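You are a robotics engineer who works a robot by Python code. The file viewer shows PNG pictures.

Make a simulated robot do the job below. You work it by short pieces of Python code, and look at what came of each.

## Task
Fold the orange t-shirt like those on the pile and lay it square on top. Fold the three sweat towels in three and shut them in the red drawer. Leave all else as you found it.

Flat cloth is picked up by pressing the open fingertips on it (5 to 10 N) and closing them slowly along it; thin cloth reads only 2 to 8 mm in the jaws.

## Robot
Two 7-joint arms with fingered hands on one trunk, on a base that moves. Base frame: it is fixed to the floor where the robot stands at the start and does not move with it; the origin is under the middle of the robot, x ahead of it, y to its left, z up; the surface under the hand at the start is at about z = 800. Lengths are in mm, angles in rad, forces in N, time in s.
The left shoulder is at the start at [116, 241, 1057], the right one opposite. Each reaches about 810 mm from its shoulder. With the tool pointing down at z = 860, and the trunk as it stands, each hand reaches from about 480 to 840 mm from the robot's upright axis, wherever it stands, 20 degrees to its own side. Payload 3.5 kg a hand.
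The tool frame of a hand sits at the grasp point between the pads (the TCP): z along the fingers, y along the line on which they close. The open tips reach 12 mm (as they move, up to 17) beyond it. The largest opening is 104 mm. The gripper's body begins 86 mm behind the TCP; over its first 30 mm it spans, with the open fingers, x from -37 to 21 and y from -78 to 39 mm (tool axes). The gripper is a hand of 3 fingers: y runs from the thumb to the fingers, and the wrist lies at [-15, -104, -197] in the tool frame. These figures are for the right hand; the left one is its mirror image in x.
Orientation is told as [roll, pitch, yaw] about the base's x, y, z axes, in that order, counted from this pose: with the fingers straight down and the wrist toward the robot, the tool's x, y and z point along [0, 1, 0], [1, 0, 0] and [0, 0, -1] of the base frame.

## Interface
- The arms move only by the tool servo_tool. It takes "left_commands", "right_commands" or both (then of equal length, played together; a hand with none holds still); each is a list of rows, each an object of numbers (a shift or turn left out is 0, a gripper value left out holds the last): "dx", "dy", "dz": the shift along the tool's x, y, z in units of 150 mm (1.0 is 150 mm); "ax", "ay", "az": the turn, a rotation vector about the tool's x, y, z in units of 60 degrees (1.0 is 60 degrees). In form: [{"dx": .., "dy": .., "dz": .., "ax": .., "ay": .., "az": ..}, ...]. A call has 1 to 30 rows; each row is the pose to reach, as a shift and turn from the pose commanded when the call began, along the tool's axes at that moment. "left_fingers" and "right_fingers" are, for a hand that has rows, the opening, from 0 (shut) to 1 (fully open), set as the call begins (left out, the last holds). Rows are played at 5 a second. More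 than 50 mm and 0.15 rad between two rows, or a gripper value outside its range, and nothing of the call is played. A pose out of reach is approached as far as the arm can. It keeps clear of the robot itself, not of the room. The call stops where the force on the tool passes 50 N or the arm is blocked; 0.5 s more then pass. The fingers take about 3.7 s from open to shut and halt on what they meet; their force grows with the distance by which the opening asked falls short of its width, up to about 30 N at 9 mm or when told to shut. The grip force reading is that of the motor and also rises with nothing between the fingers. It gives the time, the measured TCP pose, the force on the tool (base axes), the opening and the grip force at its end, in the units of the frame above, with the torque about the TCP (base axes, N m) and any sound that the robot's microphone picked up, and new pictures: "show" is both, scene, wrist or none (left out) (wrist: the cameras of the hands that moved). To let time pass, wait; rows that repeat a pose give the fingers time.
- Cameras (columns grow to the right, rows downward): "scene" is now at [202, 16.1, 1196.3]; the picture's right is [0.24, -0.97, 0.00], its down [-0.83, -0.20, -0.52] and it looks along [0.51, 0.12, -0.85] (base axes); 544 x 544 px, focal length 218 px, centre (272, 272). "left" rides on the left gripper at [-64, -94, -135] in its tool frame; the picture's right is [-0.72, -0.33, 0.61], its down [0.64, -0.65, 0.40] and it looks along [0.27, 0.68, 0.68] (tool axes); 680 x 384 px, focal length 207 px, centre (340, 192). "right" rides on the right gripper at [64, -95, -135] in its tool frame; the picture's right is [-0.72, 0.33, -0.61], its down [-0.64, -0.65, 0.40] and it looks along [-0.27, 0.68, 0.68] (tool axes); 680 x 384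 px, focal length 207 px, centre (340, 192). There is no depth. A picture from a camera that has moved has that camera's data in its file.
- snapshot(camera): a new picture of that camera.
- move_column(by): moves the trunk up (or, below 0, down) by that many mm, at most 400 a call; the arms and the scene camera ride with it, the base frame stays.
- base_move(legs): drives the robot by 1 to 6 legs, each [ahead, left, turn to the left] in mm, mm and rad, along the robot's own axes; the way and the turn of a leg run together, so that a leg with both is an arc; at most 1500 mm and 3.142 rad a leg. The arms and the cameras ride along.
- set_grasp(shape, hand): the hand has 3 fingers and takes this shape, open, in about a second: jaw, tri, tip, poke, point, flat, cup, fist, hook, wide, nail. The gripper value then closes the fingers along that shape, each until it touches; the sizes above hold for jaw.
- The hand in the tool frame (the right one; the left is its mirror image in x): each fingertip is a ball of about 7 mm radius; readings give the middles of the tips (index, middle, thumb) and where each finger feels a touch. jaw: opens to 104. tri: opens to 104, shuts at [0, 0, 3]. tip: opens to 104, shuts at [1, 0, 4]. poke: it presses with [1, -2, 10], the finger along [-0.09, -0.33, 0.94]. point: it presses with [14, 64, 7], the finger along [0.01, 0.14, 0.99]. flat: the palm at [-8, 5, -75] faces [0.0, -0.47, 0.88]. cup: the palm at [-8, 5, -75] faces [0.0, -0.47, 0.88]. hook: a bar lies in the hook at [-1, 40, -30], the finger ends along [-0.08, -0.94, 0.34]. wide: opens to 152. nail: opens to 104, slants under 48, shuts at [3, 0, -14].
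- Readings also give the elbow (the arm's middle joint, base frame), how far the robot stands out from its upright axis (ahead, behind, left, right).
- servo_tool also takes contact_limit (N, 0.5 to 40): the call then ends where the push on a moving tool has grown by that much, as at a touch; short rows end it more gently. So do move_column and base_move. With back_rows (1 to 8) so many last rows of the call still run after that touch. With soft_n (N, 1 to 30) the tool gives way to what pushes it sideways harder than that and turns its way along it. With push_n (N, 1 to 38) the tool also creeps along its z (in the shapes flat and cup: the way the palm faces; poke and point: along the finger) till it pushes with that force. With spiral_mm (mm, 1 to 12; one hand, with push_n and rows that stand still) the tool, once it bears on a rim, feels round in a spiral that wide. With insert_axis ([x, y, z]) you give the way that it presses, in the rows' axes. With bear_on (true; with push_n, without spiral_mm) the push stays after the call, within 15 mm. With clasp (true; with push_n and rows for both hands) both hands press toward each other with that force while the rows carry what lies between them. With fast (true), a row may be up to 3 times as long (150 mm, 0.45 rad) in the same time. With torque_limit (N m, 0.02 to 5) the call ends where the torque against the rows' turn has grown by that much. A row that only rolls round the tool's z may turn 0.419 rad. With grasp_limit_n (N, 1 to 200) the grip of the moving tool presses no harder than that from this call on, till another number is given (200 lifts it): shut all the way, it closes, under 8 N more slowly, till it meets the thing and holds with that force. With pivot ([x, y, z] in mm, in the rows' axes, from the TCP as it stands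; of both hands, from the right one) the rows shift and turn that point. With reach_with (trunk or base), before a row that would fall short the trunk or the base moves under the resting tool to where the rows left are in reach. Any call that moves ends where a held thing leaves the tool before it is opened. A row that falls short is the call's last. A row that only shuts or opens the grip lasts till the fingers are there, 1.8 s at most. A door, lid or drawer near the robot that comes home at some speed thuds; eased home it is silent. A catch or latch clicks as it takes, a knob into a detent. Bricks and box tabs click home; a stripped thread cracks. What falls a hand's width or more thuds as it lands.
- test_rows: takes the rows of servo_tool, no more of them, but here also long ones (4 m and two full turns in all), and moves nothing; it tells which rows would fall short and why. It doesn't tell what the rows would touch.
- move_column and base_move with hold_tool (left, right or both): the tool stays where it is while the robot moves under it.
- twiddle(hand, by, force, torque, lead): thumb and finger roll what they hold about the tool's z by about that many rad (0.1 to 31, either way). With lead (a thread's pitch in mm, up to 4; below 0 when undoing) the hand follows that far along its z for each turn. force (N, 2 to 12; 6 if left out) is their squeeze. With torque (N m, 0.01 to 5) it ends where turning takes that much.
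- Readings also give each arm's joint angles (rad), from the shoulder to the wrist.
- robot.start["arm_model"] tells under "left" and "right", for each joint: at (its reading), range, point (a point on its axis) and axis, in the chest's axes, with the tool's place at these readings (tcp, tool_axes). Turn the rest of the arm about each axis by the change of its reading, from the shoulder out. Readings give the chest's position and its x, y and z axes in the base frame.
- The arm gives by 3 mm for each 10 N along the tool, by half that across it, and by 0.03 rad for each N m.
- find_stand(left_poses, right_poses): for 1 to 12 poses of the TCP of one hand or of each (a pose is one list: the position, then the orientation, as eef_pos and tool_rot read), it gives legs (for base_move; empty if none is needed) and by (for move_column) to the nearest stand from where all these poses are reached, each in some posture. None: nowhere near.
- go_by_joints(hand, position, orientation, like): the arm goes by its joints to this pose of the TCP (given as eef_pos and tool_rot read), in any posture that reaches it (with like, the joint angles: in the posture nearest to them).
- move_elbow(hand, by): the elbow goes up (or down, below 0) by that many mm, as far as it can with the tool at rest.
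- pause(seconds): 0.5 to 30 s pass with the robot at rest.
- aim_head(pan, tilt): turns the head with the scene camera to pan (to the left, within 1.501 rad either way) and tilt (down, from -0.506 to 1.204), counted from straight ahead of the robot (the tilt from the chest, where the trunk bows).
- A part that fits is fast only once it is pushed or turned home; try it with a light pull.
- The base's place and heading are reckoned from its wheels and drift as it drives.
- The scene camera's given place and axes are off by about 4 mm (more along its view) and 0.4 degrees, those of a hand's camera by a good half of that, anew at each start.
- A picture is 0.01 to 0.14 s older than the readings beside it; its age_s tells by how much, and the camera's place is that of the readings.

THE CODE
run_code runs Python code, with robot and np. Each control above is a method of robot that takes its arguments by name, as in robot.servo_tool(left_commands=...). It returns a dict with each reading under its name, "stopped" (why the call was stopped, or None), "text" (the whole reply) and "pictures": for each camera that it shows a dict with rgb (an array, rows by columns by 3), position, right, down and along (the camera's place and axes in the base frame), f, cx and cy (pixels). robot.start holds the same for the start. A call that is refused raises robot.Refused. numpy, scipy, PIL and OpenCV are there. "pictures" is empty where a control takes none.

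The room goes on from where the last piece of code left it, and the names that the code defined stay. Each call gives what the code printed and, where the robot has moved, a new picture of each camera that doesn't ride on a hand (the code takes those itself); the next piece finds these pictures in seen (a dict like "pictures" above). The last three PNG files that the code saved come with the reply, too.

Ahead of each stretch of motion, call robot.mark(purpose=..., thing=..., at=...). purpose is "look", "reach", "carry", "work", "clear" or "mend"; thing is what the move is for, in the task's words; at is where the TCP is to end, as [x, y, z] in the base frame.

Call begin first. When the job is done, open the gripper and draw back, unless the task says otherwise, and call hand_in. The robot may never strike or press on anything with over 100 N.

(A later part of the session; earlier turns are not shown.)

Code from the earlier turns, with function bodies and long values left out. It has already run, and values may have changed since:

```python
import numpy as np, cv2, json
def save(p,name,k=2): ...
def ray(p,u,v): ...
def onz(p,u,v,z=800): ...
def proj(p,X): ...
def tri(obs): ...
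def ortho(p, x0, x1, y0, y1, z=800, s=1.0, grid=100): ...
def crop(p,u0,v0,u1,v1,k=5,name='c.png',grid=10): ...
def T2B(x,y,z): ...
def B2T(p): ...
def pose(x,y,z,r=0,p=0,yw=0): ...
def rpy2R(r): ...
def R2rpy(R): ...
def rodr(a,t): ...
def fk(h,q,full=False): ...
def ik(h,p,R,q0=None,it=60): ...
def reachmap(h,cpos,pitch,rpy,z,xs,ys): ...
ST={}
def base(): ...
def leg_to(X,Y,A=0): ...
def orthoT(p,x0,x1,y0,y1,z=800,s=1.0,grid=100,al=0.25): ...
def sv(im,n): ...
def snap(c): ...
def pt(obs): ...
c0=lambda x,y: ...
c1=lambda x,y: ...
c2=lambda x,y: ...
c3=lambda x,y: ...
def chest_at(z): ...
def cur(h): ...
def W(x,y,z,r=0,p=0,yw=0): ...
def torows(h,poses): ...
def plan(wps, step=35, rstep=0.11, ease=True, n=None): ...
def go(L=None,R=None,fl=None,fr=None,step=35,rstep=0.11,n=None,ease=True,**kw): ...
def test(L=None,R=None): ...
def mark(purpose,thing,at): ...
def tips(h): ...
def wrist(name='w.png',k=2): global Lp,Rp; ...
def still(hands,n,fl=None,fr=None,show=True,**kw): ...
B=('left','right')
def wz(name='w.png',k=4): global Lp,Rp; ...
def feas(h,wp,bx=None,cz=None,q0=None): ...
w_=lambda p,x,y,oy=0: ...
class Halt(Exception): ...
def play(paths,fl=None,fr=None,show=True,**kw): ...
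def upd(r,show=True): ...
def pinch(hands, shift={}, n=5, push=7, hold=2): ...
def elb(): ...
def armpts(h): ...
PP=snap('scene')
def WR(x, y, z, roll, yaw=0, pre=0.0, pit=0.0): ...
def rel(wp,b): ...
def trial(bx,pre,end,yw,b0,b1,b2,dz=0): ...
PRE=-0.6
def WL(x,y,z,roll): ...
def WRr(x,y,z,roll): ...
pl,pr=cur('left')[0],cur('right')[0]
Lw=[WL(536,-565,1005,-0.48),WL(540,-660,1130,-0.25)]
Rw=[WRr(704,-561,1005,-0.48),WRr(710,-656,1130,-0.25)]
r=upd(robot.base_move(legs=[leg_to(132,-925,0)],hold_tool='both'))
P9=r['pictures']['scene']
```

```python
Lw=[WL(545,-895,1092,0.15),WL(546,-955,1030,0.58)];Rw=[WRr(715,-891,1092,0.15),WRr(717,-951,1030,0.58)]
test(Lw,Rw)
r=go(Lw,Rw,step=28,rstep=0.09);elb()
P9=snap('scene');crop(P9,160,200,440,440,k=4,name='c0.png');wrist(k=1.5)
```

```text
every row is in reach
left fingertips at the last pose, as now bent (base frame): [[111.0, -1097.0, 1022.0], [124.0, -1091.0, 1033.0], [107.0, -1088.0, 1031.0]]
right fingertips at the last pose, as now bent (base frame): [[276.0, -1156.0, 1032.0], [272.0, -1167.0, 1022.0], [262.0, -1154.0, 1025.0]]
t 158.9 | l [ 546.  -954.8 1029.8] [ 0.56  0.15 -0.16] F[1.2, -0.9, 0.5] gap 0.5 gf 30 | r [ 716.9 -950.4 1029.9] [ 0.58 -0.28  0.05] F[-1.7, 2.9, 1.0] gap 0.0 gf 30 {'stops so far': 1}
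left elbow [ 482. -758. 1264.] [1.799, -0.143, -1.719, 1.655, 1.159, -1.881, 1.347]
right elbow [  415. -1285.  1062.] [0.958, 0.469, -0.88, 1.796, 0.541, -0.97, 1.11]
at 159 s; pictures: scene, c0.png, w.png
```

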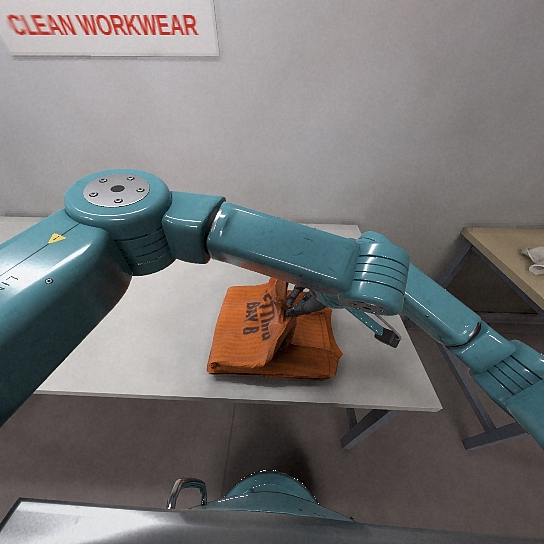

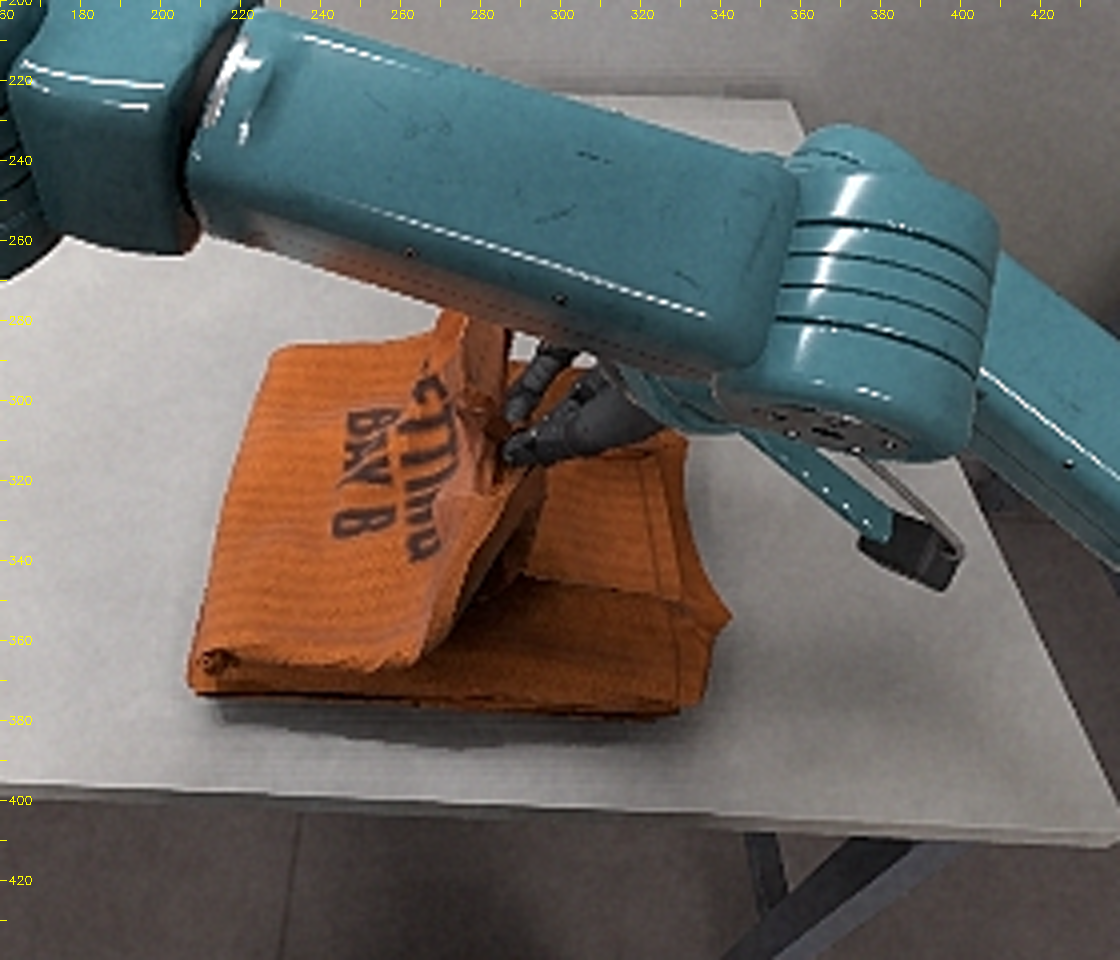

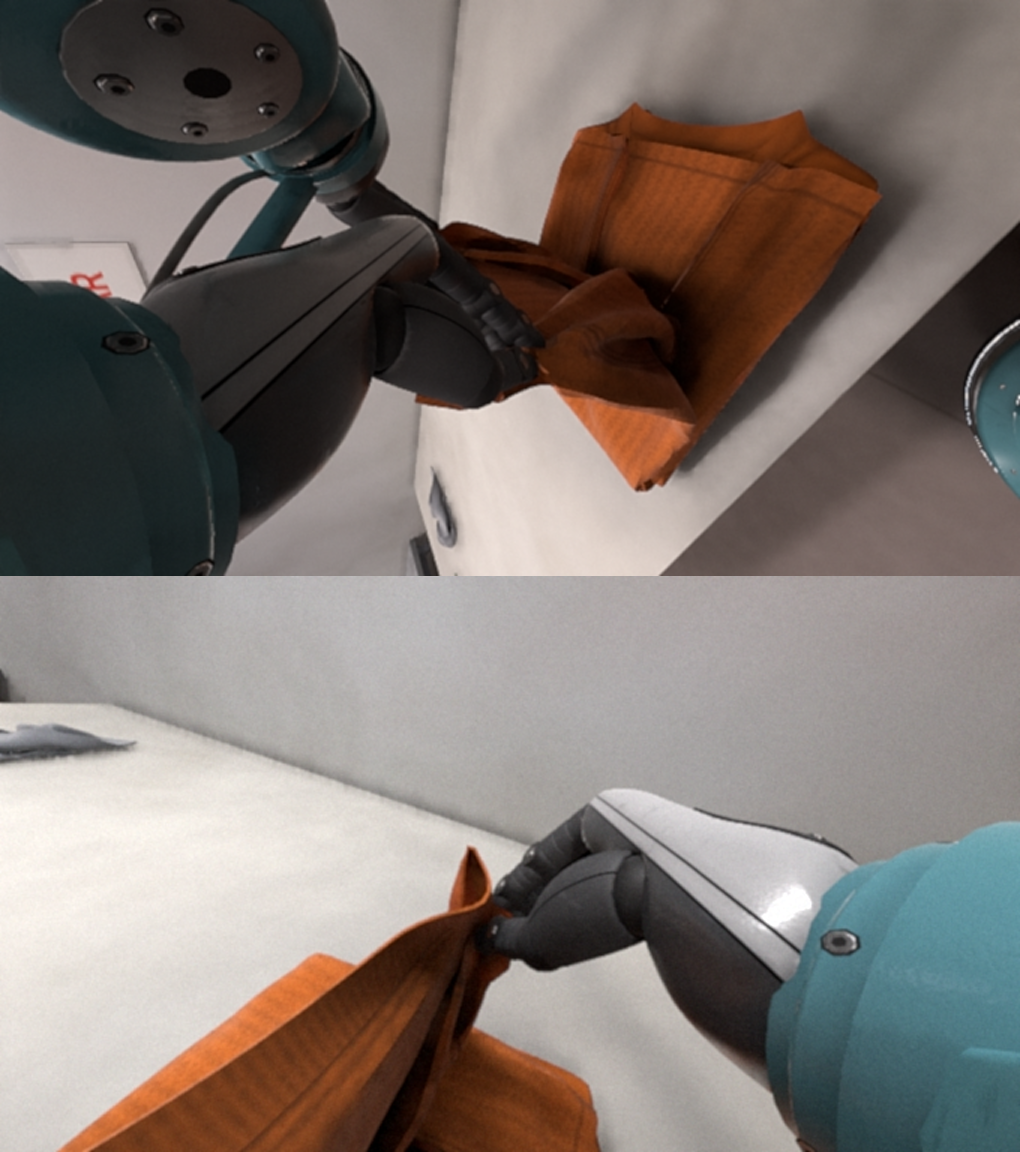

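```python
r=upd(robot.base_move(legs=[leg_to(135,-1165,0)],hold_tool='both'));print(base());elb()
P9=r['pictures']['scene'];sv(orthoT(P9,400,900,-1200,-650,s=2,z=840,grid=50),'o1.png')
CAM={'left':np.array([-64,-94,-135.]),'right':np.array([64,-95,-135.])}
for e in (1.25,1.4,1.5):
    Lw=[WL(546,-1000,965,1.0),WL(546,-1024,892,e)];Rw=[WRr(718,-996,965,1.0),WRr(718,-1020,892,e)]
    for h,w in (('left',Lw),('right',Rw)):
        p,R=w[-1];print(h,'cam',(p+R@CAM[h]).round(),'wrist',(p+R@[15 if h=='left' else -15,-104,-197]).round())
    test(Lw,Rw)
```

```text
t 164.5 | l [ 545.2 -960.7 1029.8] [ 0.56  0.15 -0.16] F[1.0, -1.6, 0.7] gap 0.5 gf 30 | r [ 716.6 -955.4 1029.9] [ 0.58 -0.28  0.05] F[-2.1, 2.8, 0.6] gap 0.0 gf 30 {'stops so far': 1}
[  131.20852957 -1172.58170793     0.00408622]
left elbow [ 439. -765. 1273.] [1.869, 0.668, -1.826, 2.313, 1.012, -1.784, 1.234]
right elbow [  440. -1318.  1089.] [1.105, -0.232, -1.023, 1.173, 0.161, -0.951, 1.288]
left cam [  446. -1169.   896.] wrist [  455. -1202.   991.]
right cam [  587. -1113.   966.] wrist [  581. -1196.   908.]
every row is in reach
left fingertips at the last pose, as now bent (base frame): [[85.0, -1156.0, 884.0], [96.0, -1158.0, 899.0], [79.0, -1152.0, 896.0]]
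right fingertips at the last pose, as now bent (base frame): [[247.0, -1223.0, 898.0], [245.0, -1226.0, 883.0], [236.0, -1217.0, 889.0]]
left cam [  446. -1168.   875.] wrist [  455. -1215.   963.]
right cam [  587. -1123.   951.] wrist [  581. -1196.   881.]
every row is in reach
left fingertips at the last pose, as now bent (base frame): [[86.0, -1155.0, 885.0], [95.0, -1159.0, 900.0], [79.0, -1153.0, 897.0]]
right fingertips at the last pose, as now bent (base frame): [[247.0, -1224.0, 898.0], [246.0, -1225.0, 883.0], [236.0, -1216.0, 890.0]]
left cam [  446. -1166.   860.] wrist [  455. -1221.   944.]
right cam [  587. -1129.   940.] wrist [  581. -1194.   864.]
left hand would fall short: row 2 (row 2: the arm would meet the other arm; short by 13.0 mm and 0.087 rad; another posture of the arm reaches the last pose; with reach_with the robot looks for a place from which the rows are in reach)
left fingertips at the last pose, as now bent (base frame): [[86.0, -1154.0, 885.0], [95.0, -1159.0, 900.0], [79.0, -1153.0, 897.0]]
right fingertips at the last pose, as now bent (base frame): [[247.0, -1225.0, 898.0], [246.0, -1224.0, 883.0], [236.0, -1216.0, 890.0]]
at 165 s; pictures: scene, o1.png
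```

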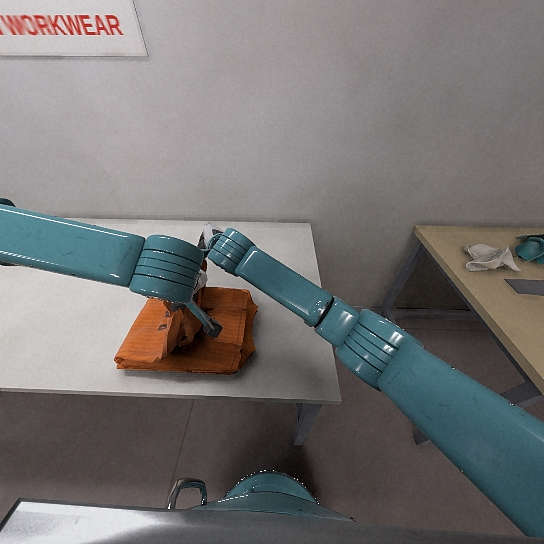

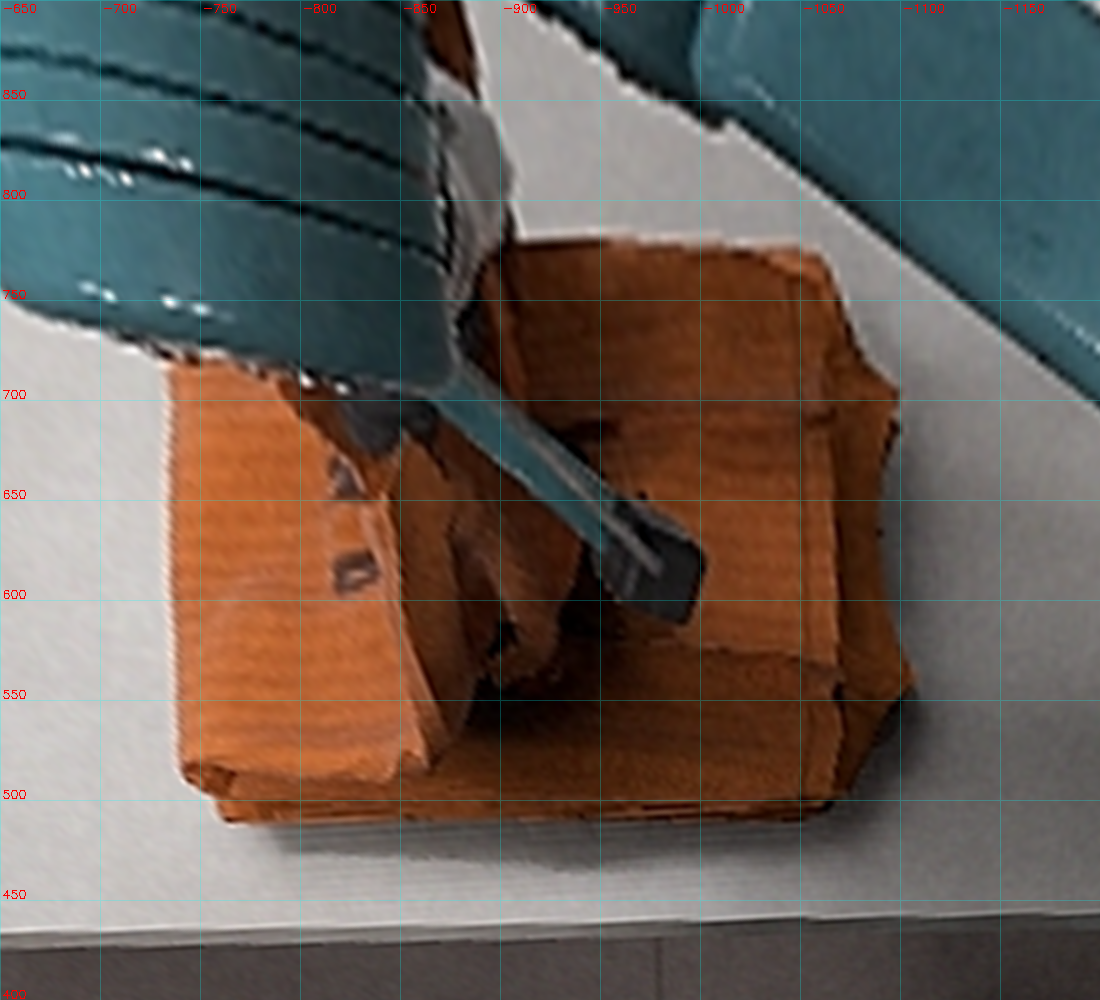

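```python
Lw=[WL(543,-1002,968,1.0),WL(542,-1026,898,1.3)];Rw=[WRr(717,-997,968,1.0),WRr(717,-1021,898,1.3)]
r=go(Lw,Rw,step=20,rstep=0.08);elb()
P9=snap('scene');sv(orthoT(P9,400,900,-1200,-650,s=2,z=852,grid=50),'o1.png');wrist(k=1.5)
```

```text
t 167.9 | l [  541.9 -1026.1   898.4] [ 1.29  0.22 -0.02] F[1.3, -2.3, 1.7] gap 0.5 gf 30 | r [  716.6 -1021.2   898. ] [ 1.32 -0.24 -0.15] F[-1.2, 5.5, 3.0] gap 0.0 gf 30 {'stops so far': 1}
left elbow [  479. -1003.  1176.] [1.555, -0.175, -2.321, 1.564, 1.037, -2.012, 1.262]
right elbow [  365. -1357.   990.] [0.665, -0.115, -0.782, 0.864, -0.063, 0.178, 1.6]
at 168 s; pictures: scene, o1.png, w.png
```

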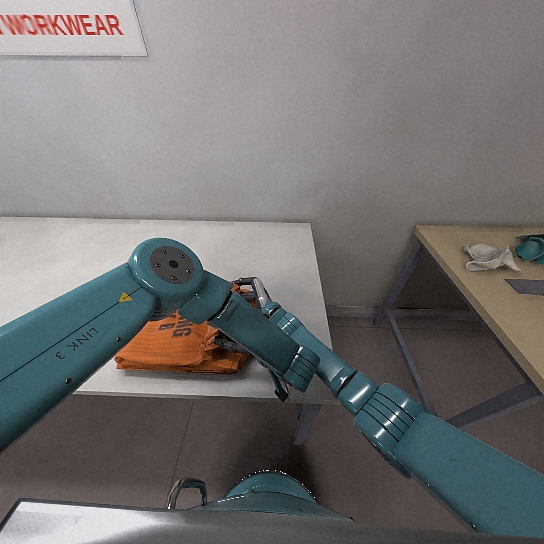

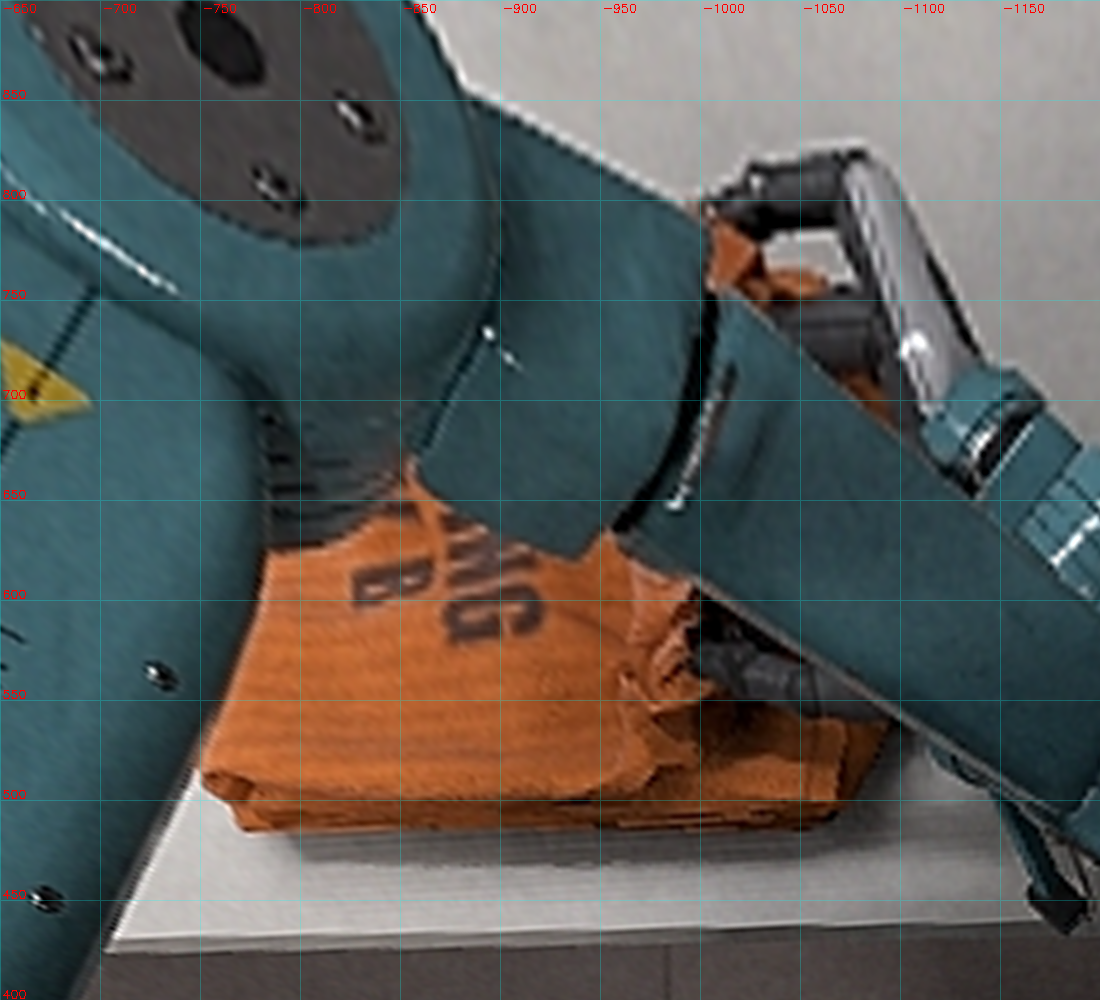

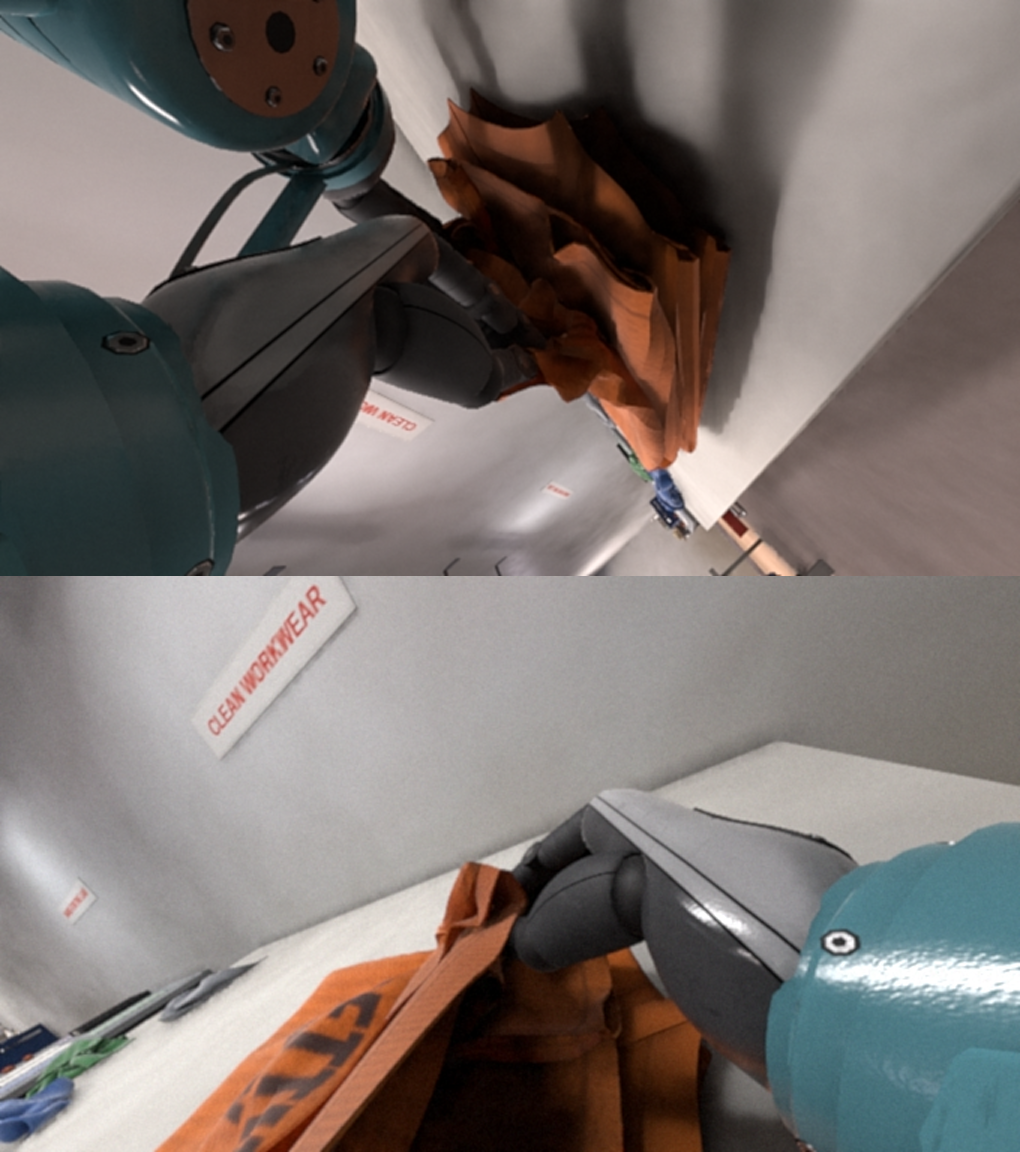

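```python
mark('clear','orange t-shirt',(722,-1125,905))
r=go([WL(537,-1026,897,1.29)],[WRr(723,-1021,897,1.29)],fl=0.45,fr=0.45,n=9,ease=False)
wrist('w0.png',k=1.5)
r=upd(robot.base_move(legs=[[0,-105,0]]));print(base())
pl,pr=cur('left')[0],cur('right')[0]
Lw=[WL(pl[0]-10,pl[1]-15,945,0.9),W(520,-1130,990,0.3,0,-0.2)];Rw=[WRr(pr[0],pr[1]-60,945,0.9),W(660,-1380,990,0.1,0,0.2)]
test(Lw,Rw)
wrist(k=1.5)
```

```text
t 170.2 | l [  537.  -1025.4   896.1] [ 1.28  0.22 -0.02] F[1.1, -2.2, 0.8] gap 48.1 gf 0 | r [  723.3 -1021.6   897.2] [ 1.32 -0.24 -0.15] F[-1.0, 5.4, 2.6] gap 44.9 gf 0 {'stops so far': 1}
t 171.8 | l [  537.  -1130.6   896.3] [ 1.28  0.22 -0.02] F[1.0, -1.4, 0.6] gap 48.1 gf 0 | r [  723.3 -1126.1   897.4] [ 1.32 -0.24 -0.15] F[-0.7, 4.8, 2.6] gap 44.9 gf 0 {'stops so far': 1}
[  132.65047719 -1278.78571344     0.00408622]
every row is in reach
left fingertips at the last pose, as now bent (base frame): [[38.0, -1265.0, 984.0], [47.0, -1252.0, 989.0], [-10.0, -1224.0, 987.0]]
right fingertips at the last pose, as now bent (base frame): [[72.0, -1529.0, 987.0], [69.0, -1546.0, 985.0], [10.0, -1522.0, 987.0]]
at 172 s; pictures: scene, w0.png, w.png
```

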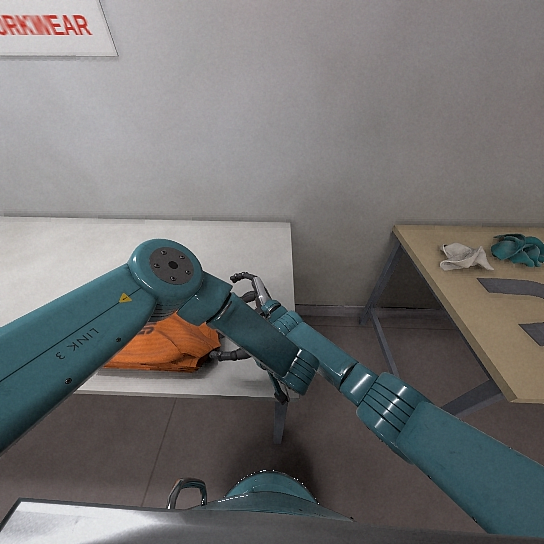

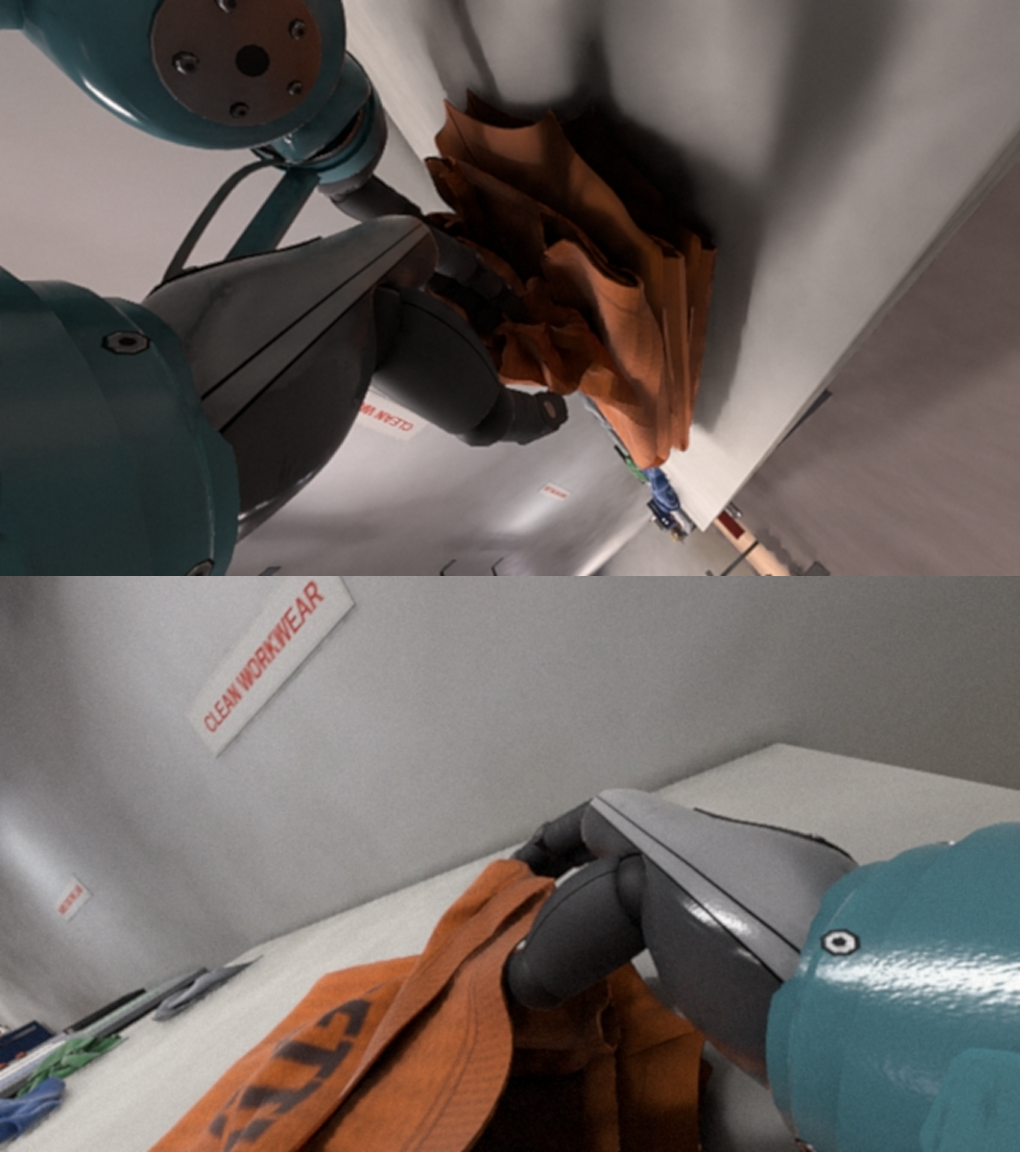

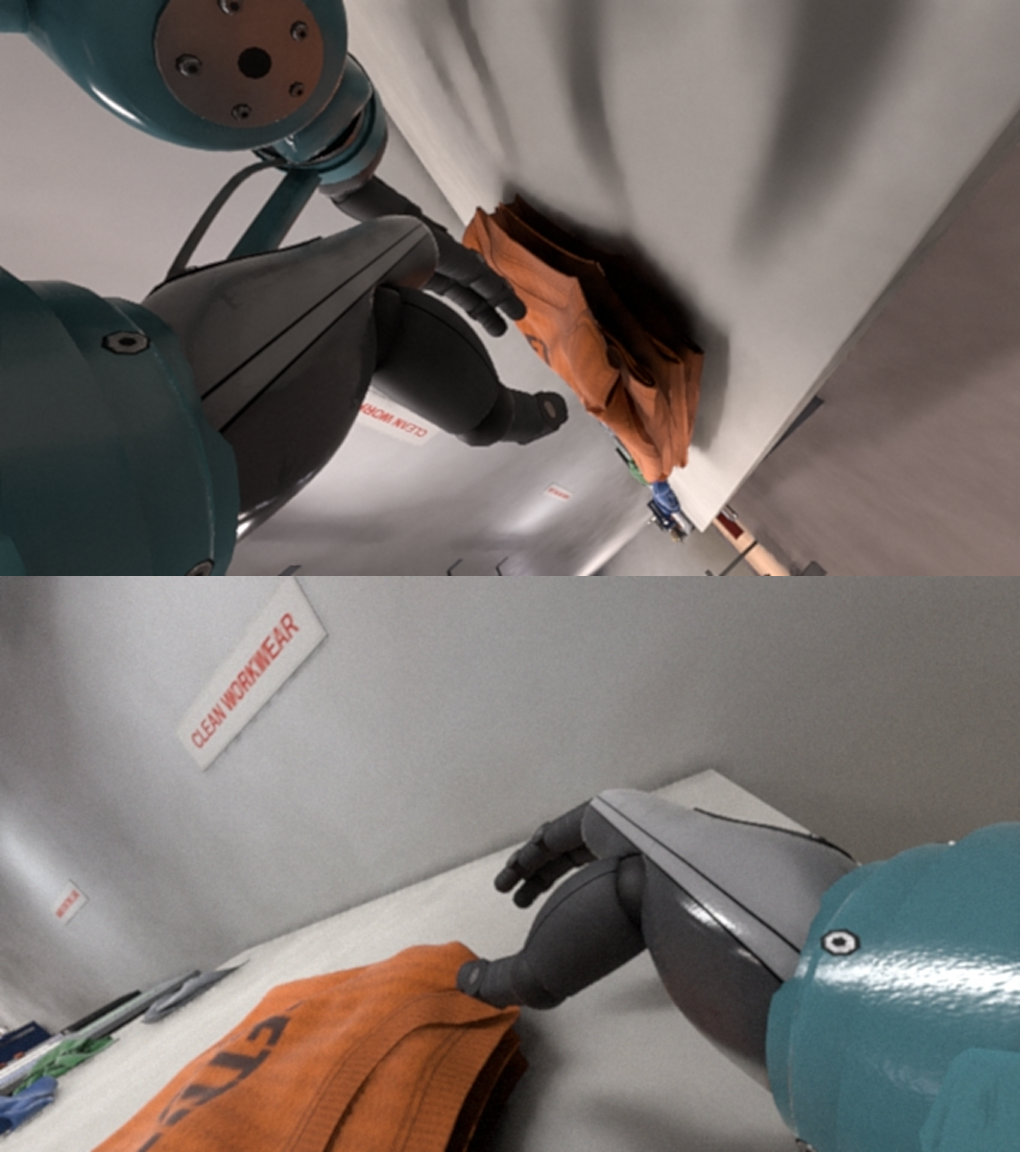

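```python
Lw=[WL(527,-1145,945,0.9),W(560,-1090,1000,0.35,0,-0.2),W(610,-1010,1010,0,0,-0.1)];Rw=[WRr(720,-1200,945,0.9),W(670,-1400,1000,0.35,0,0.2),W(610,-1560,1010,0,0,0.1)]
test(Lw,Rw)
r=go(Lw,Rw,step=42,rstep=0.13);elb()
mark('reach','sweat towels',(610,-640,1010))
r=upd(robot.base_move(legs=[leg_to(150,-920,0)]));print(base())
P9=r['pictures']['scene'];sv(np.hstack([orthoT(P9,440,830,-1160,-690,s=1.6,z=856,grid=50),orthoT(PP,440,830,-1160,-690,s=1.6,z=835,grid=50)]),'o1.png');wrist(k=1.5)
crop(P9,180,260,370,400,k=6,name='c0.png')
```

```text
every row is in reach
left fingertips at the last pose, as now bent (base frame): [[170.0, -1191.0, 1006.0], [179.0, -1177.0, 1006.0], [118.0, -1155.0, 1007.0]]
right fingertips at the last pose, as now bent (base frame): [[-47.0, -1677.0, 1006.0], [-52.0, -1693.0, 1006.0], [-108.0, -1663.0, 1007.0]]
t 175.4 | l [  610.3 -1009.7  1010.6] [ 0.  -0.  -0.1] F[0.2, -0.6, 0.3] gap 48.1 gf 0 | r [  610.4 -1560.4  1010.6] [ 0.  -0.   0.1] F[0.7, 0.8, -0.4] gap 44.9 gf 0 {'stops so far': 1}
left elbow [ 334. -771. 1258.] [1.922, 1.154, -1.946, 2.166, 0.988, -1.03, 1.107]
right elbow [  315. -1783.  1159.] [1.016, 1.152, -0.885, 2.155, 0.932, -1.307, 0.813]
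t 178.0 | l [ 627.6 -644.1 1010.4] [ 0.  -0.  -0.1] F[0.5, 0.1, -0.2] gap 48.1 gf 0 | r [  628.  -1194.1  1010.2] [ 0.  -0.   0.1] F[0.7, 0.7, -0.2] gap 44.9 gf 0 {'stops so far': 1}
[ 141.91206072 -915.47658464    0.00008622]
at 178 s; pictures: scene, o1.png, w.png, c0.png
```

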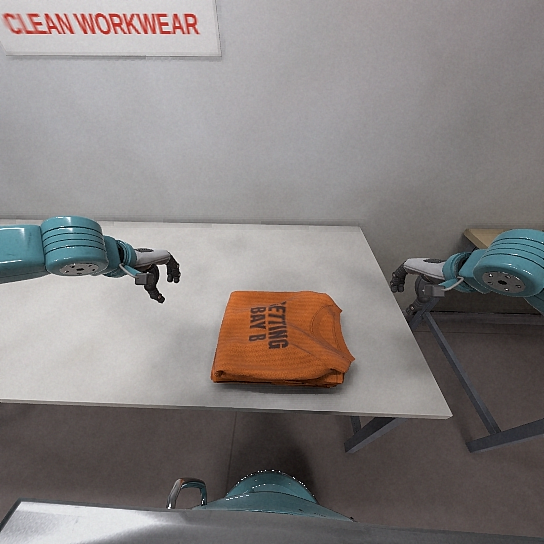

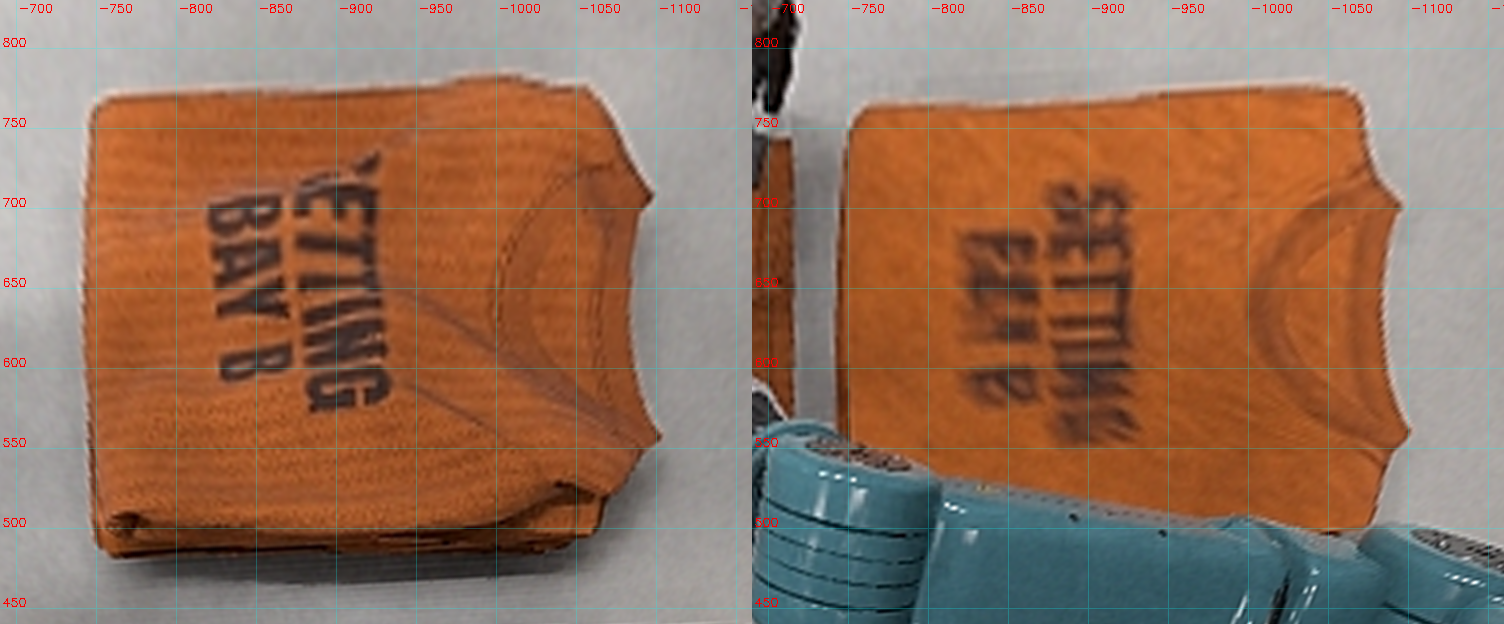

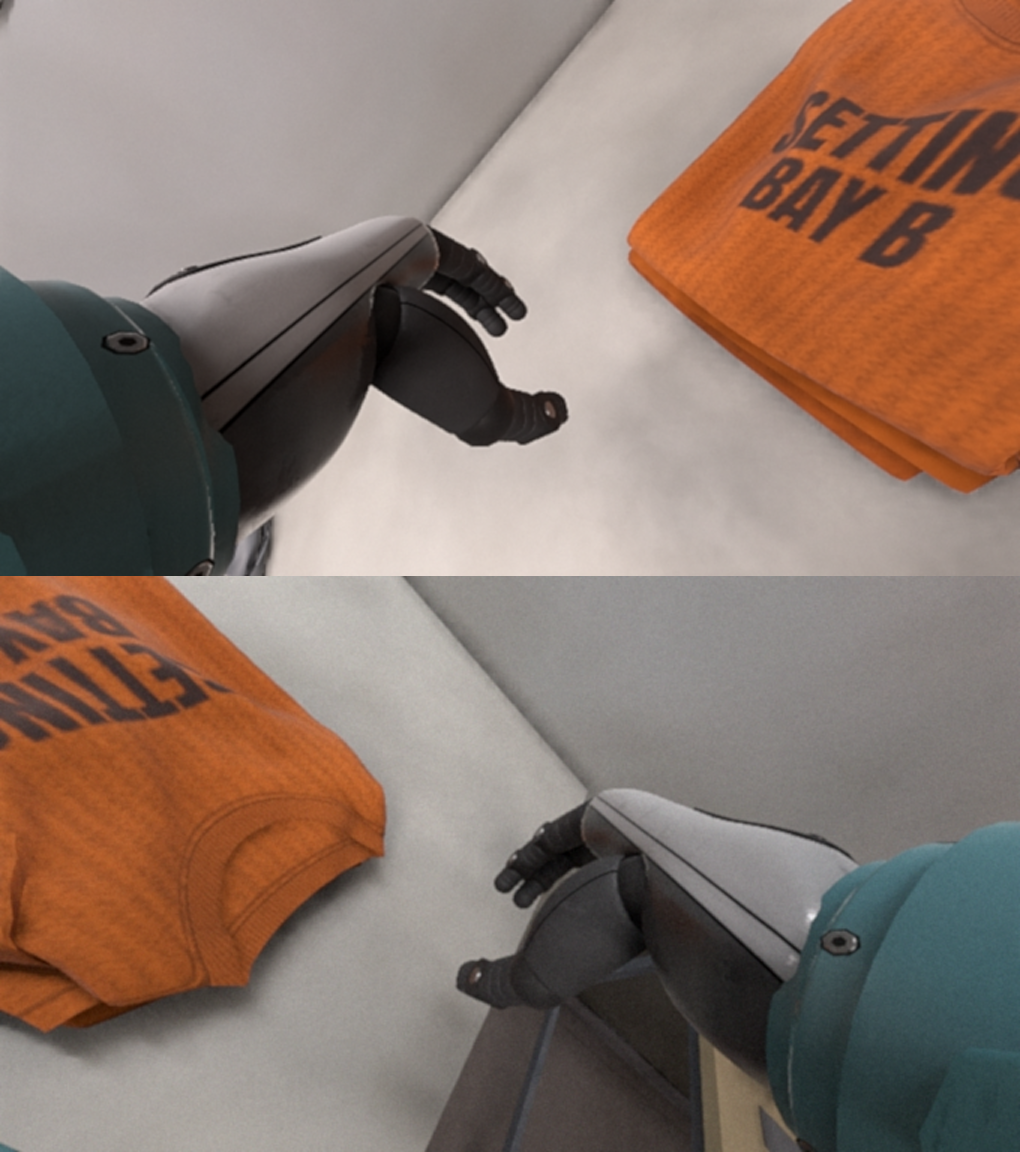

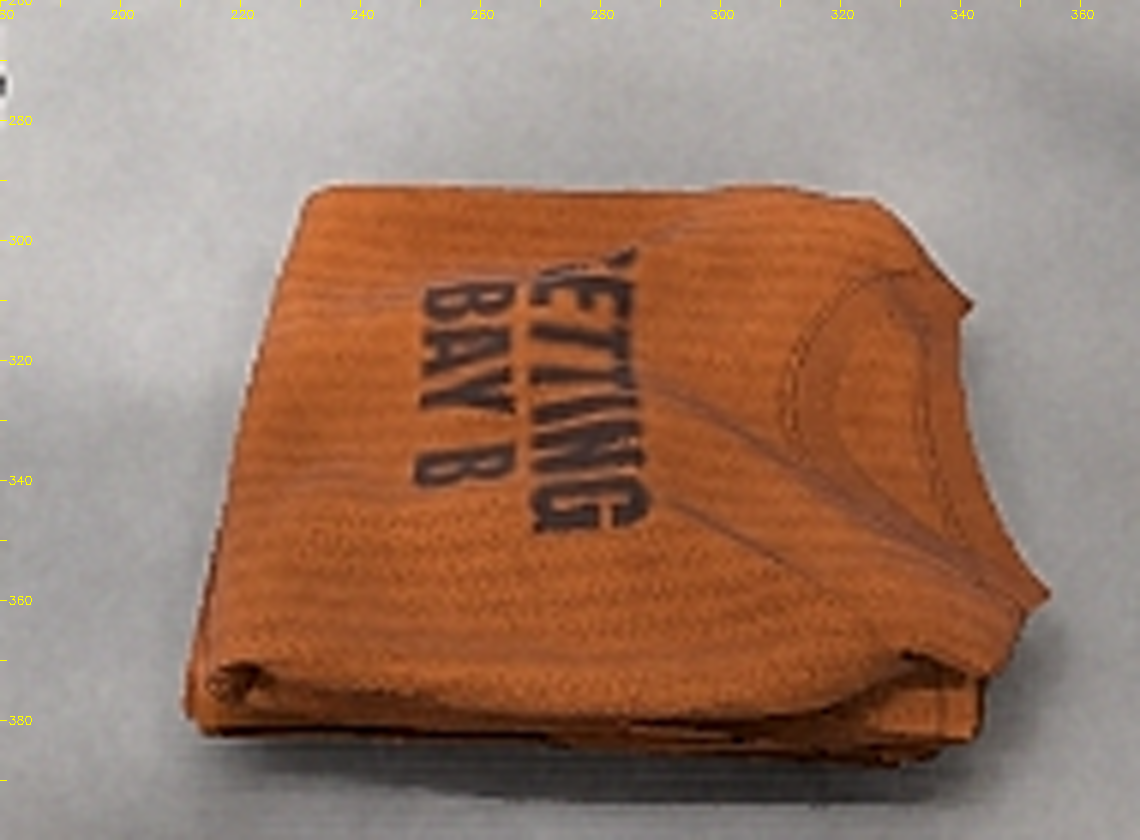

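```python
def hmap(pa,pb,x0,x1,y0,y1,zs,s=0.5,win=15):
    best=None
    for z in zs:
        g=[cv2.cvtColor(orthoT(p,x0,x1,y0,y1,z=z,s=s,grid=0),cv2.COLOR_RGB2GRAY).astype(np.float32) for p in (pa,pb)]
        g=[cv2.GaussianBlur(q,(0,0),0.8) for q in g]
        m=[cv2.blur(q,(win,win)) for q in g];v=[cv2.blur(q*q,(win,win))-a*a for q,a in zip(g,m)]
        c=(cv2.blur(g[0]*g[1],(win,win))-m[0]*m[1])/np.sqrt((v[0]+4)*(v[1]+4))
        if best is None:best=c.copy();bz=np.full_like(c,z)
        else:k=c>best;best[k]=c[k];bz[k]=z
    return bz,best
for nm,p in (('L',Lp),('R',Rp)):
    bz,c=hmap(P9,p,500,780,-1100,-760,range(835,915,2),win=21)
    print(nm,'    ',' '.join('%5d'%(-760-j*2) for j in range(10,170,12)))
    for i in range(10,140,12): print('%6d'%(780-i*2),' '.join('%5d'%bz[i,j] if c[i,j]>0.65 else '    .' for j in range(10,170,12)))
```

```text
L       -780  -804  -828  -852  -876  -900  -924  -948  -972  -996 -1020 -1044 -1068 -1092
   760   911   867   867   875   875   877   877   879   881   879     .     .     .     .
   736   903   913   895   905   907   907   913   913   905     .     .     .     .     .
   712   911   913   913   913   913   913   913   913     .     .     .   855     .     .
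   688     .     .     .     .     .     .     .     .     .     .     .     .   837     .
   664   849     .     .     .     .     .     .     .     .   893     .     .     .     .
   640   893     .     .     .     .     .     .     .     .   897     .     .     .     .
   616     .     .   891     .     .     .     .     .     .     .     .     .     .     .
   592     .     .   883   885     .     .     .     .     .     .     .     .     .     .
   568     .     .     .     .     .     .     .     .     .     .     .     .     .     .
   544     .     .     .     .     .     .     .     .     .     .     .     .     .     .
   520     .     .     .     .     .     .     .     .     .     .     .     .     .     .
R       -780  -804  -828  -852  -876  -900  -924  -948  -972  -996 -1020 -1044 -1068 -1092
   760     .     .   863   865   875   875   873   875   877   885   887   875   867   851
   736     .     .     .   893   901   903   903   903   903   911   905   889   853   847
   712     .     .     .     .   913   913   913   913     .     .   913   883     .     .
   688     .     .     .     .     .     .     .     .     .   851   851     .   841     .
   664     .     .     .     .     .     .     .     .     .   849     .     .   835     .
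   640     .     .     .     .     .     .     .     .   875     .     .     .   835     .
   616     .     .     .     .     .     .     .     .     .     .     .     .     .     .
   592     .     .     .     .     .     .     .     .     .   869   863     .     .     .
   568     .     .     .     .     .     .     .     .     .     .   877   867     .     .
   544     .     .     .     .     .     .     .     .     .   899     .     .     .     .
   520     .     .     .     .     .     .     .     .     .     .     .   891     .     .
at 178 s; pictures: none, as the robot has not moved
```

```python
ims=[]
for z in (862,874,886):
    row=[orthoT(p,540,760,-980,-790,z=z,s=2,grid=50) for p in (P9,Lp,Rp)]
    ims.append(np.hstack(row))
sv(np.vstack(ims),'o0.png')
s_=lambda x,y:(P9,180+x/6,260+y/6);l_=lambda x,y:(Lp,x/1.5,y/1.5);r_=lambda x,y:(Rp,x/1.5,(y-576)/1.5)
print('B',pt([s_(465,468),l_(905,235)]))
print('E',pt([s_(590,300),l_(830,120),r_(160,672)]))
print('Y',pt([s_(465,398),l_(835,212)]))
```

```text
B (array([ 587.3, -851.8,  877.9]), [array([-0.4,  0.7]), array([-1.1, -1.8])])
E (array([ 672.4, -906. ,  887.9]), [array([0.6, 0.9]), array([-0.7,  1. ]), array([ 0.7, -2.6])])
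Y (array([ 622.9, -848.9,  879.2]), [array([-0.1,  0.2]), array([-0.4, -0.5])])
at 178 s; pictures: o0.png
```

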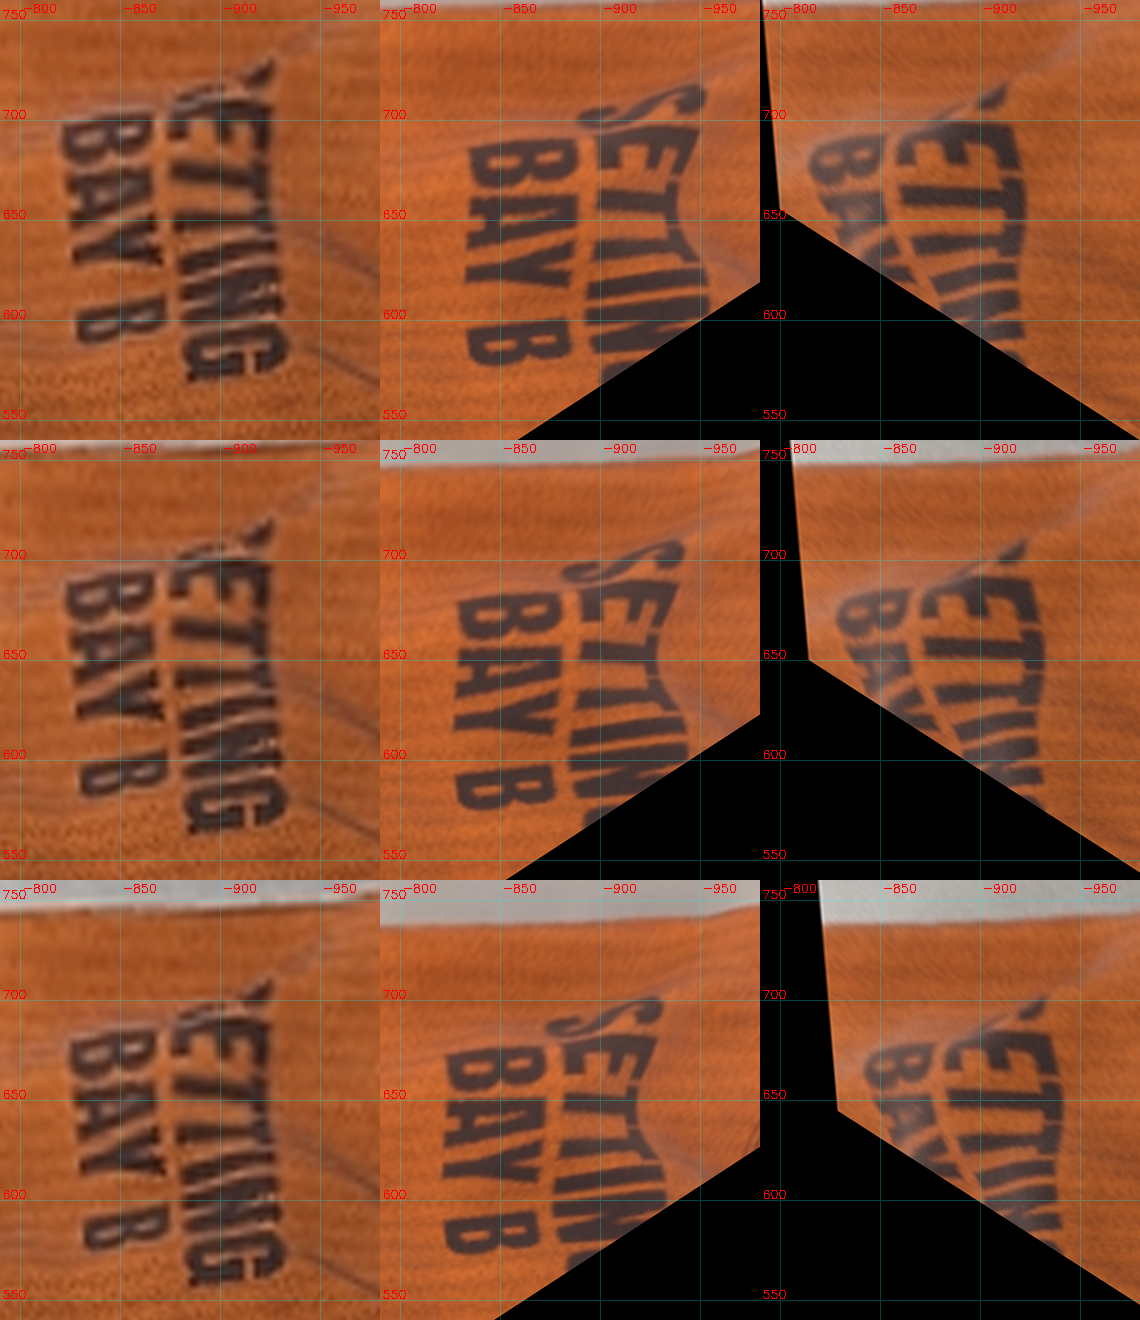

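```python
mark('work','orange t-shirt',(620,-900,800))
r=upd(robot.set_grasp(shape='flat',hand='right'));print(r['right_fingertips'])
Rf_=rpy2R([0,-0.43,0.3])
ft=np.array(r['right_fingertips']);palm=np.array([-8,5,-75.])
print('tips',(ft@Rf_.T).round(),'palm',(Rf_@palm).round(),'cam',(Rf_@CAM['right']).round(),'wrist',(Rf_@[-15,-104,-197]).round())
```

```text
t 178.9 | l [ 627.6 -644.1 1010.5] [ 0.  -0.  -0.1] F[0.4, 0.2, 0.3] gap 48.1 gf 0 | r [  627.9 -1194.1  1010.1] [ 0.  -0.   0.1] F[0.7, 0.6, -0.5] gap 95.9 gf 0 {'stops so far': 1}
[[11.1, 93.6, -23.8], [-11.3, 99.4, -13.1], [46.5, 52.7, -46.1]]
tips [[69. 33. 61.]
 [84. 14. 53.]
 [14. 53. 64.]] palm [-23. -16.  70.] cam [-155.   19.   83.] wrist [-164.  -67.  136.]
at 179 s; pictures: scene
```

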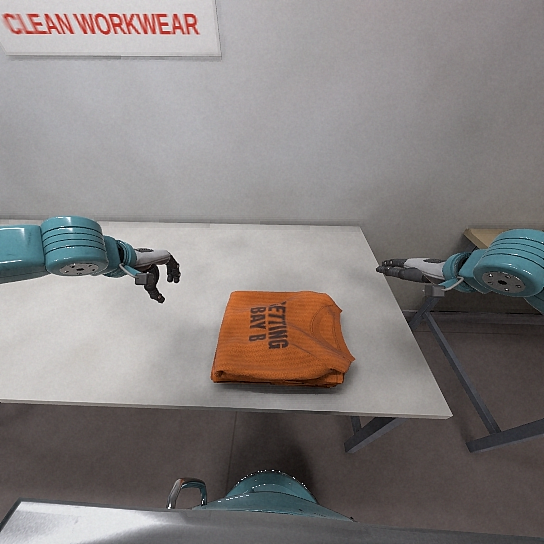

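```python
o=(0,-0.51,0.3)
Rw=[W(615,-1050,930,0,-0.3,0.22),W(602,-935,870,*o),W(600,-922,842,*o)]
test(None,Rw+[W(600,-922,800,*o)])
r=go(None,Rw,step=40);elb()
r=go(None,[W(600,-922,798,*o)],step=6,ease=False,contact_limit=12);elb()
wrist(k=1.5)
```

```text
every row is in reach
right fingertips at the last pose, as now bent (base frame): [[244.0, -1084.0, 866.0], [250.0, -1107.0, 859.0], [202.0, -1044.0, 866.0]]
t 181.8 | l [ 627.7 -644.2 1010.5] [ 0.  -0.  -0.1] F[0.0, -0.3, 0.1] gap 48.1 gf 0 | r [ 599.7 -922.4  841.5] [-0.   -0.51  0.3 ] F[-1.2, 2.1, 1.2] gap 95.9 gf 0 {'stops so far': 1}
left elbow [ 351. -405. 1258.] [1.922, 1.154, -1.946, 2.168, 0.984, -1.031, 1.108]
right elbow [  339. -1257.   980.] [0.557, 0.449, -1.307, 1.915, -0.529, -1.077, 1.297]
t 184.0 | l [ 627.5 -644.2 1010.6] [ 0.  -0.  -0.1] F[-0.2, 0.2, 0.2] gap 48.1 gf 0 | r [ 600.3 -921.4  799. ] [-0.   -0.51  0.3 ] F[-1.6, 2.3, 3.8] gap 0.0 gf 0 {'stops so far': 1}
left elbow [ 351. -405. 1258.] [1.92, 1.154, -1.946, 2.168, 0.984, -1.031, 1.108]
right elbow [  326. -1247.   971.] [0.504, 0.415, -1.309, 1.763, -0.639, -0.97, 1.389]
at 184 s; pictures: scene, w.png
```

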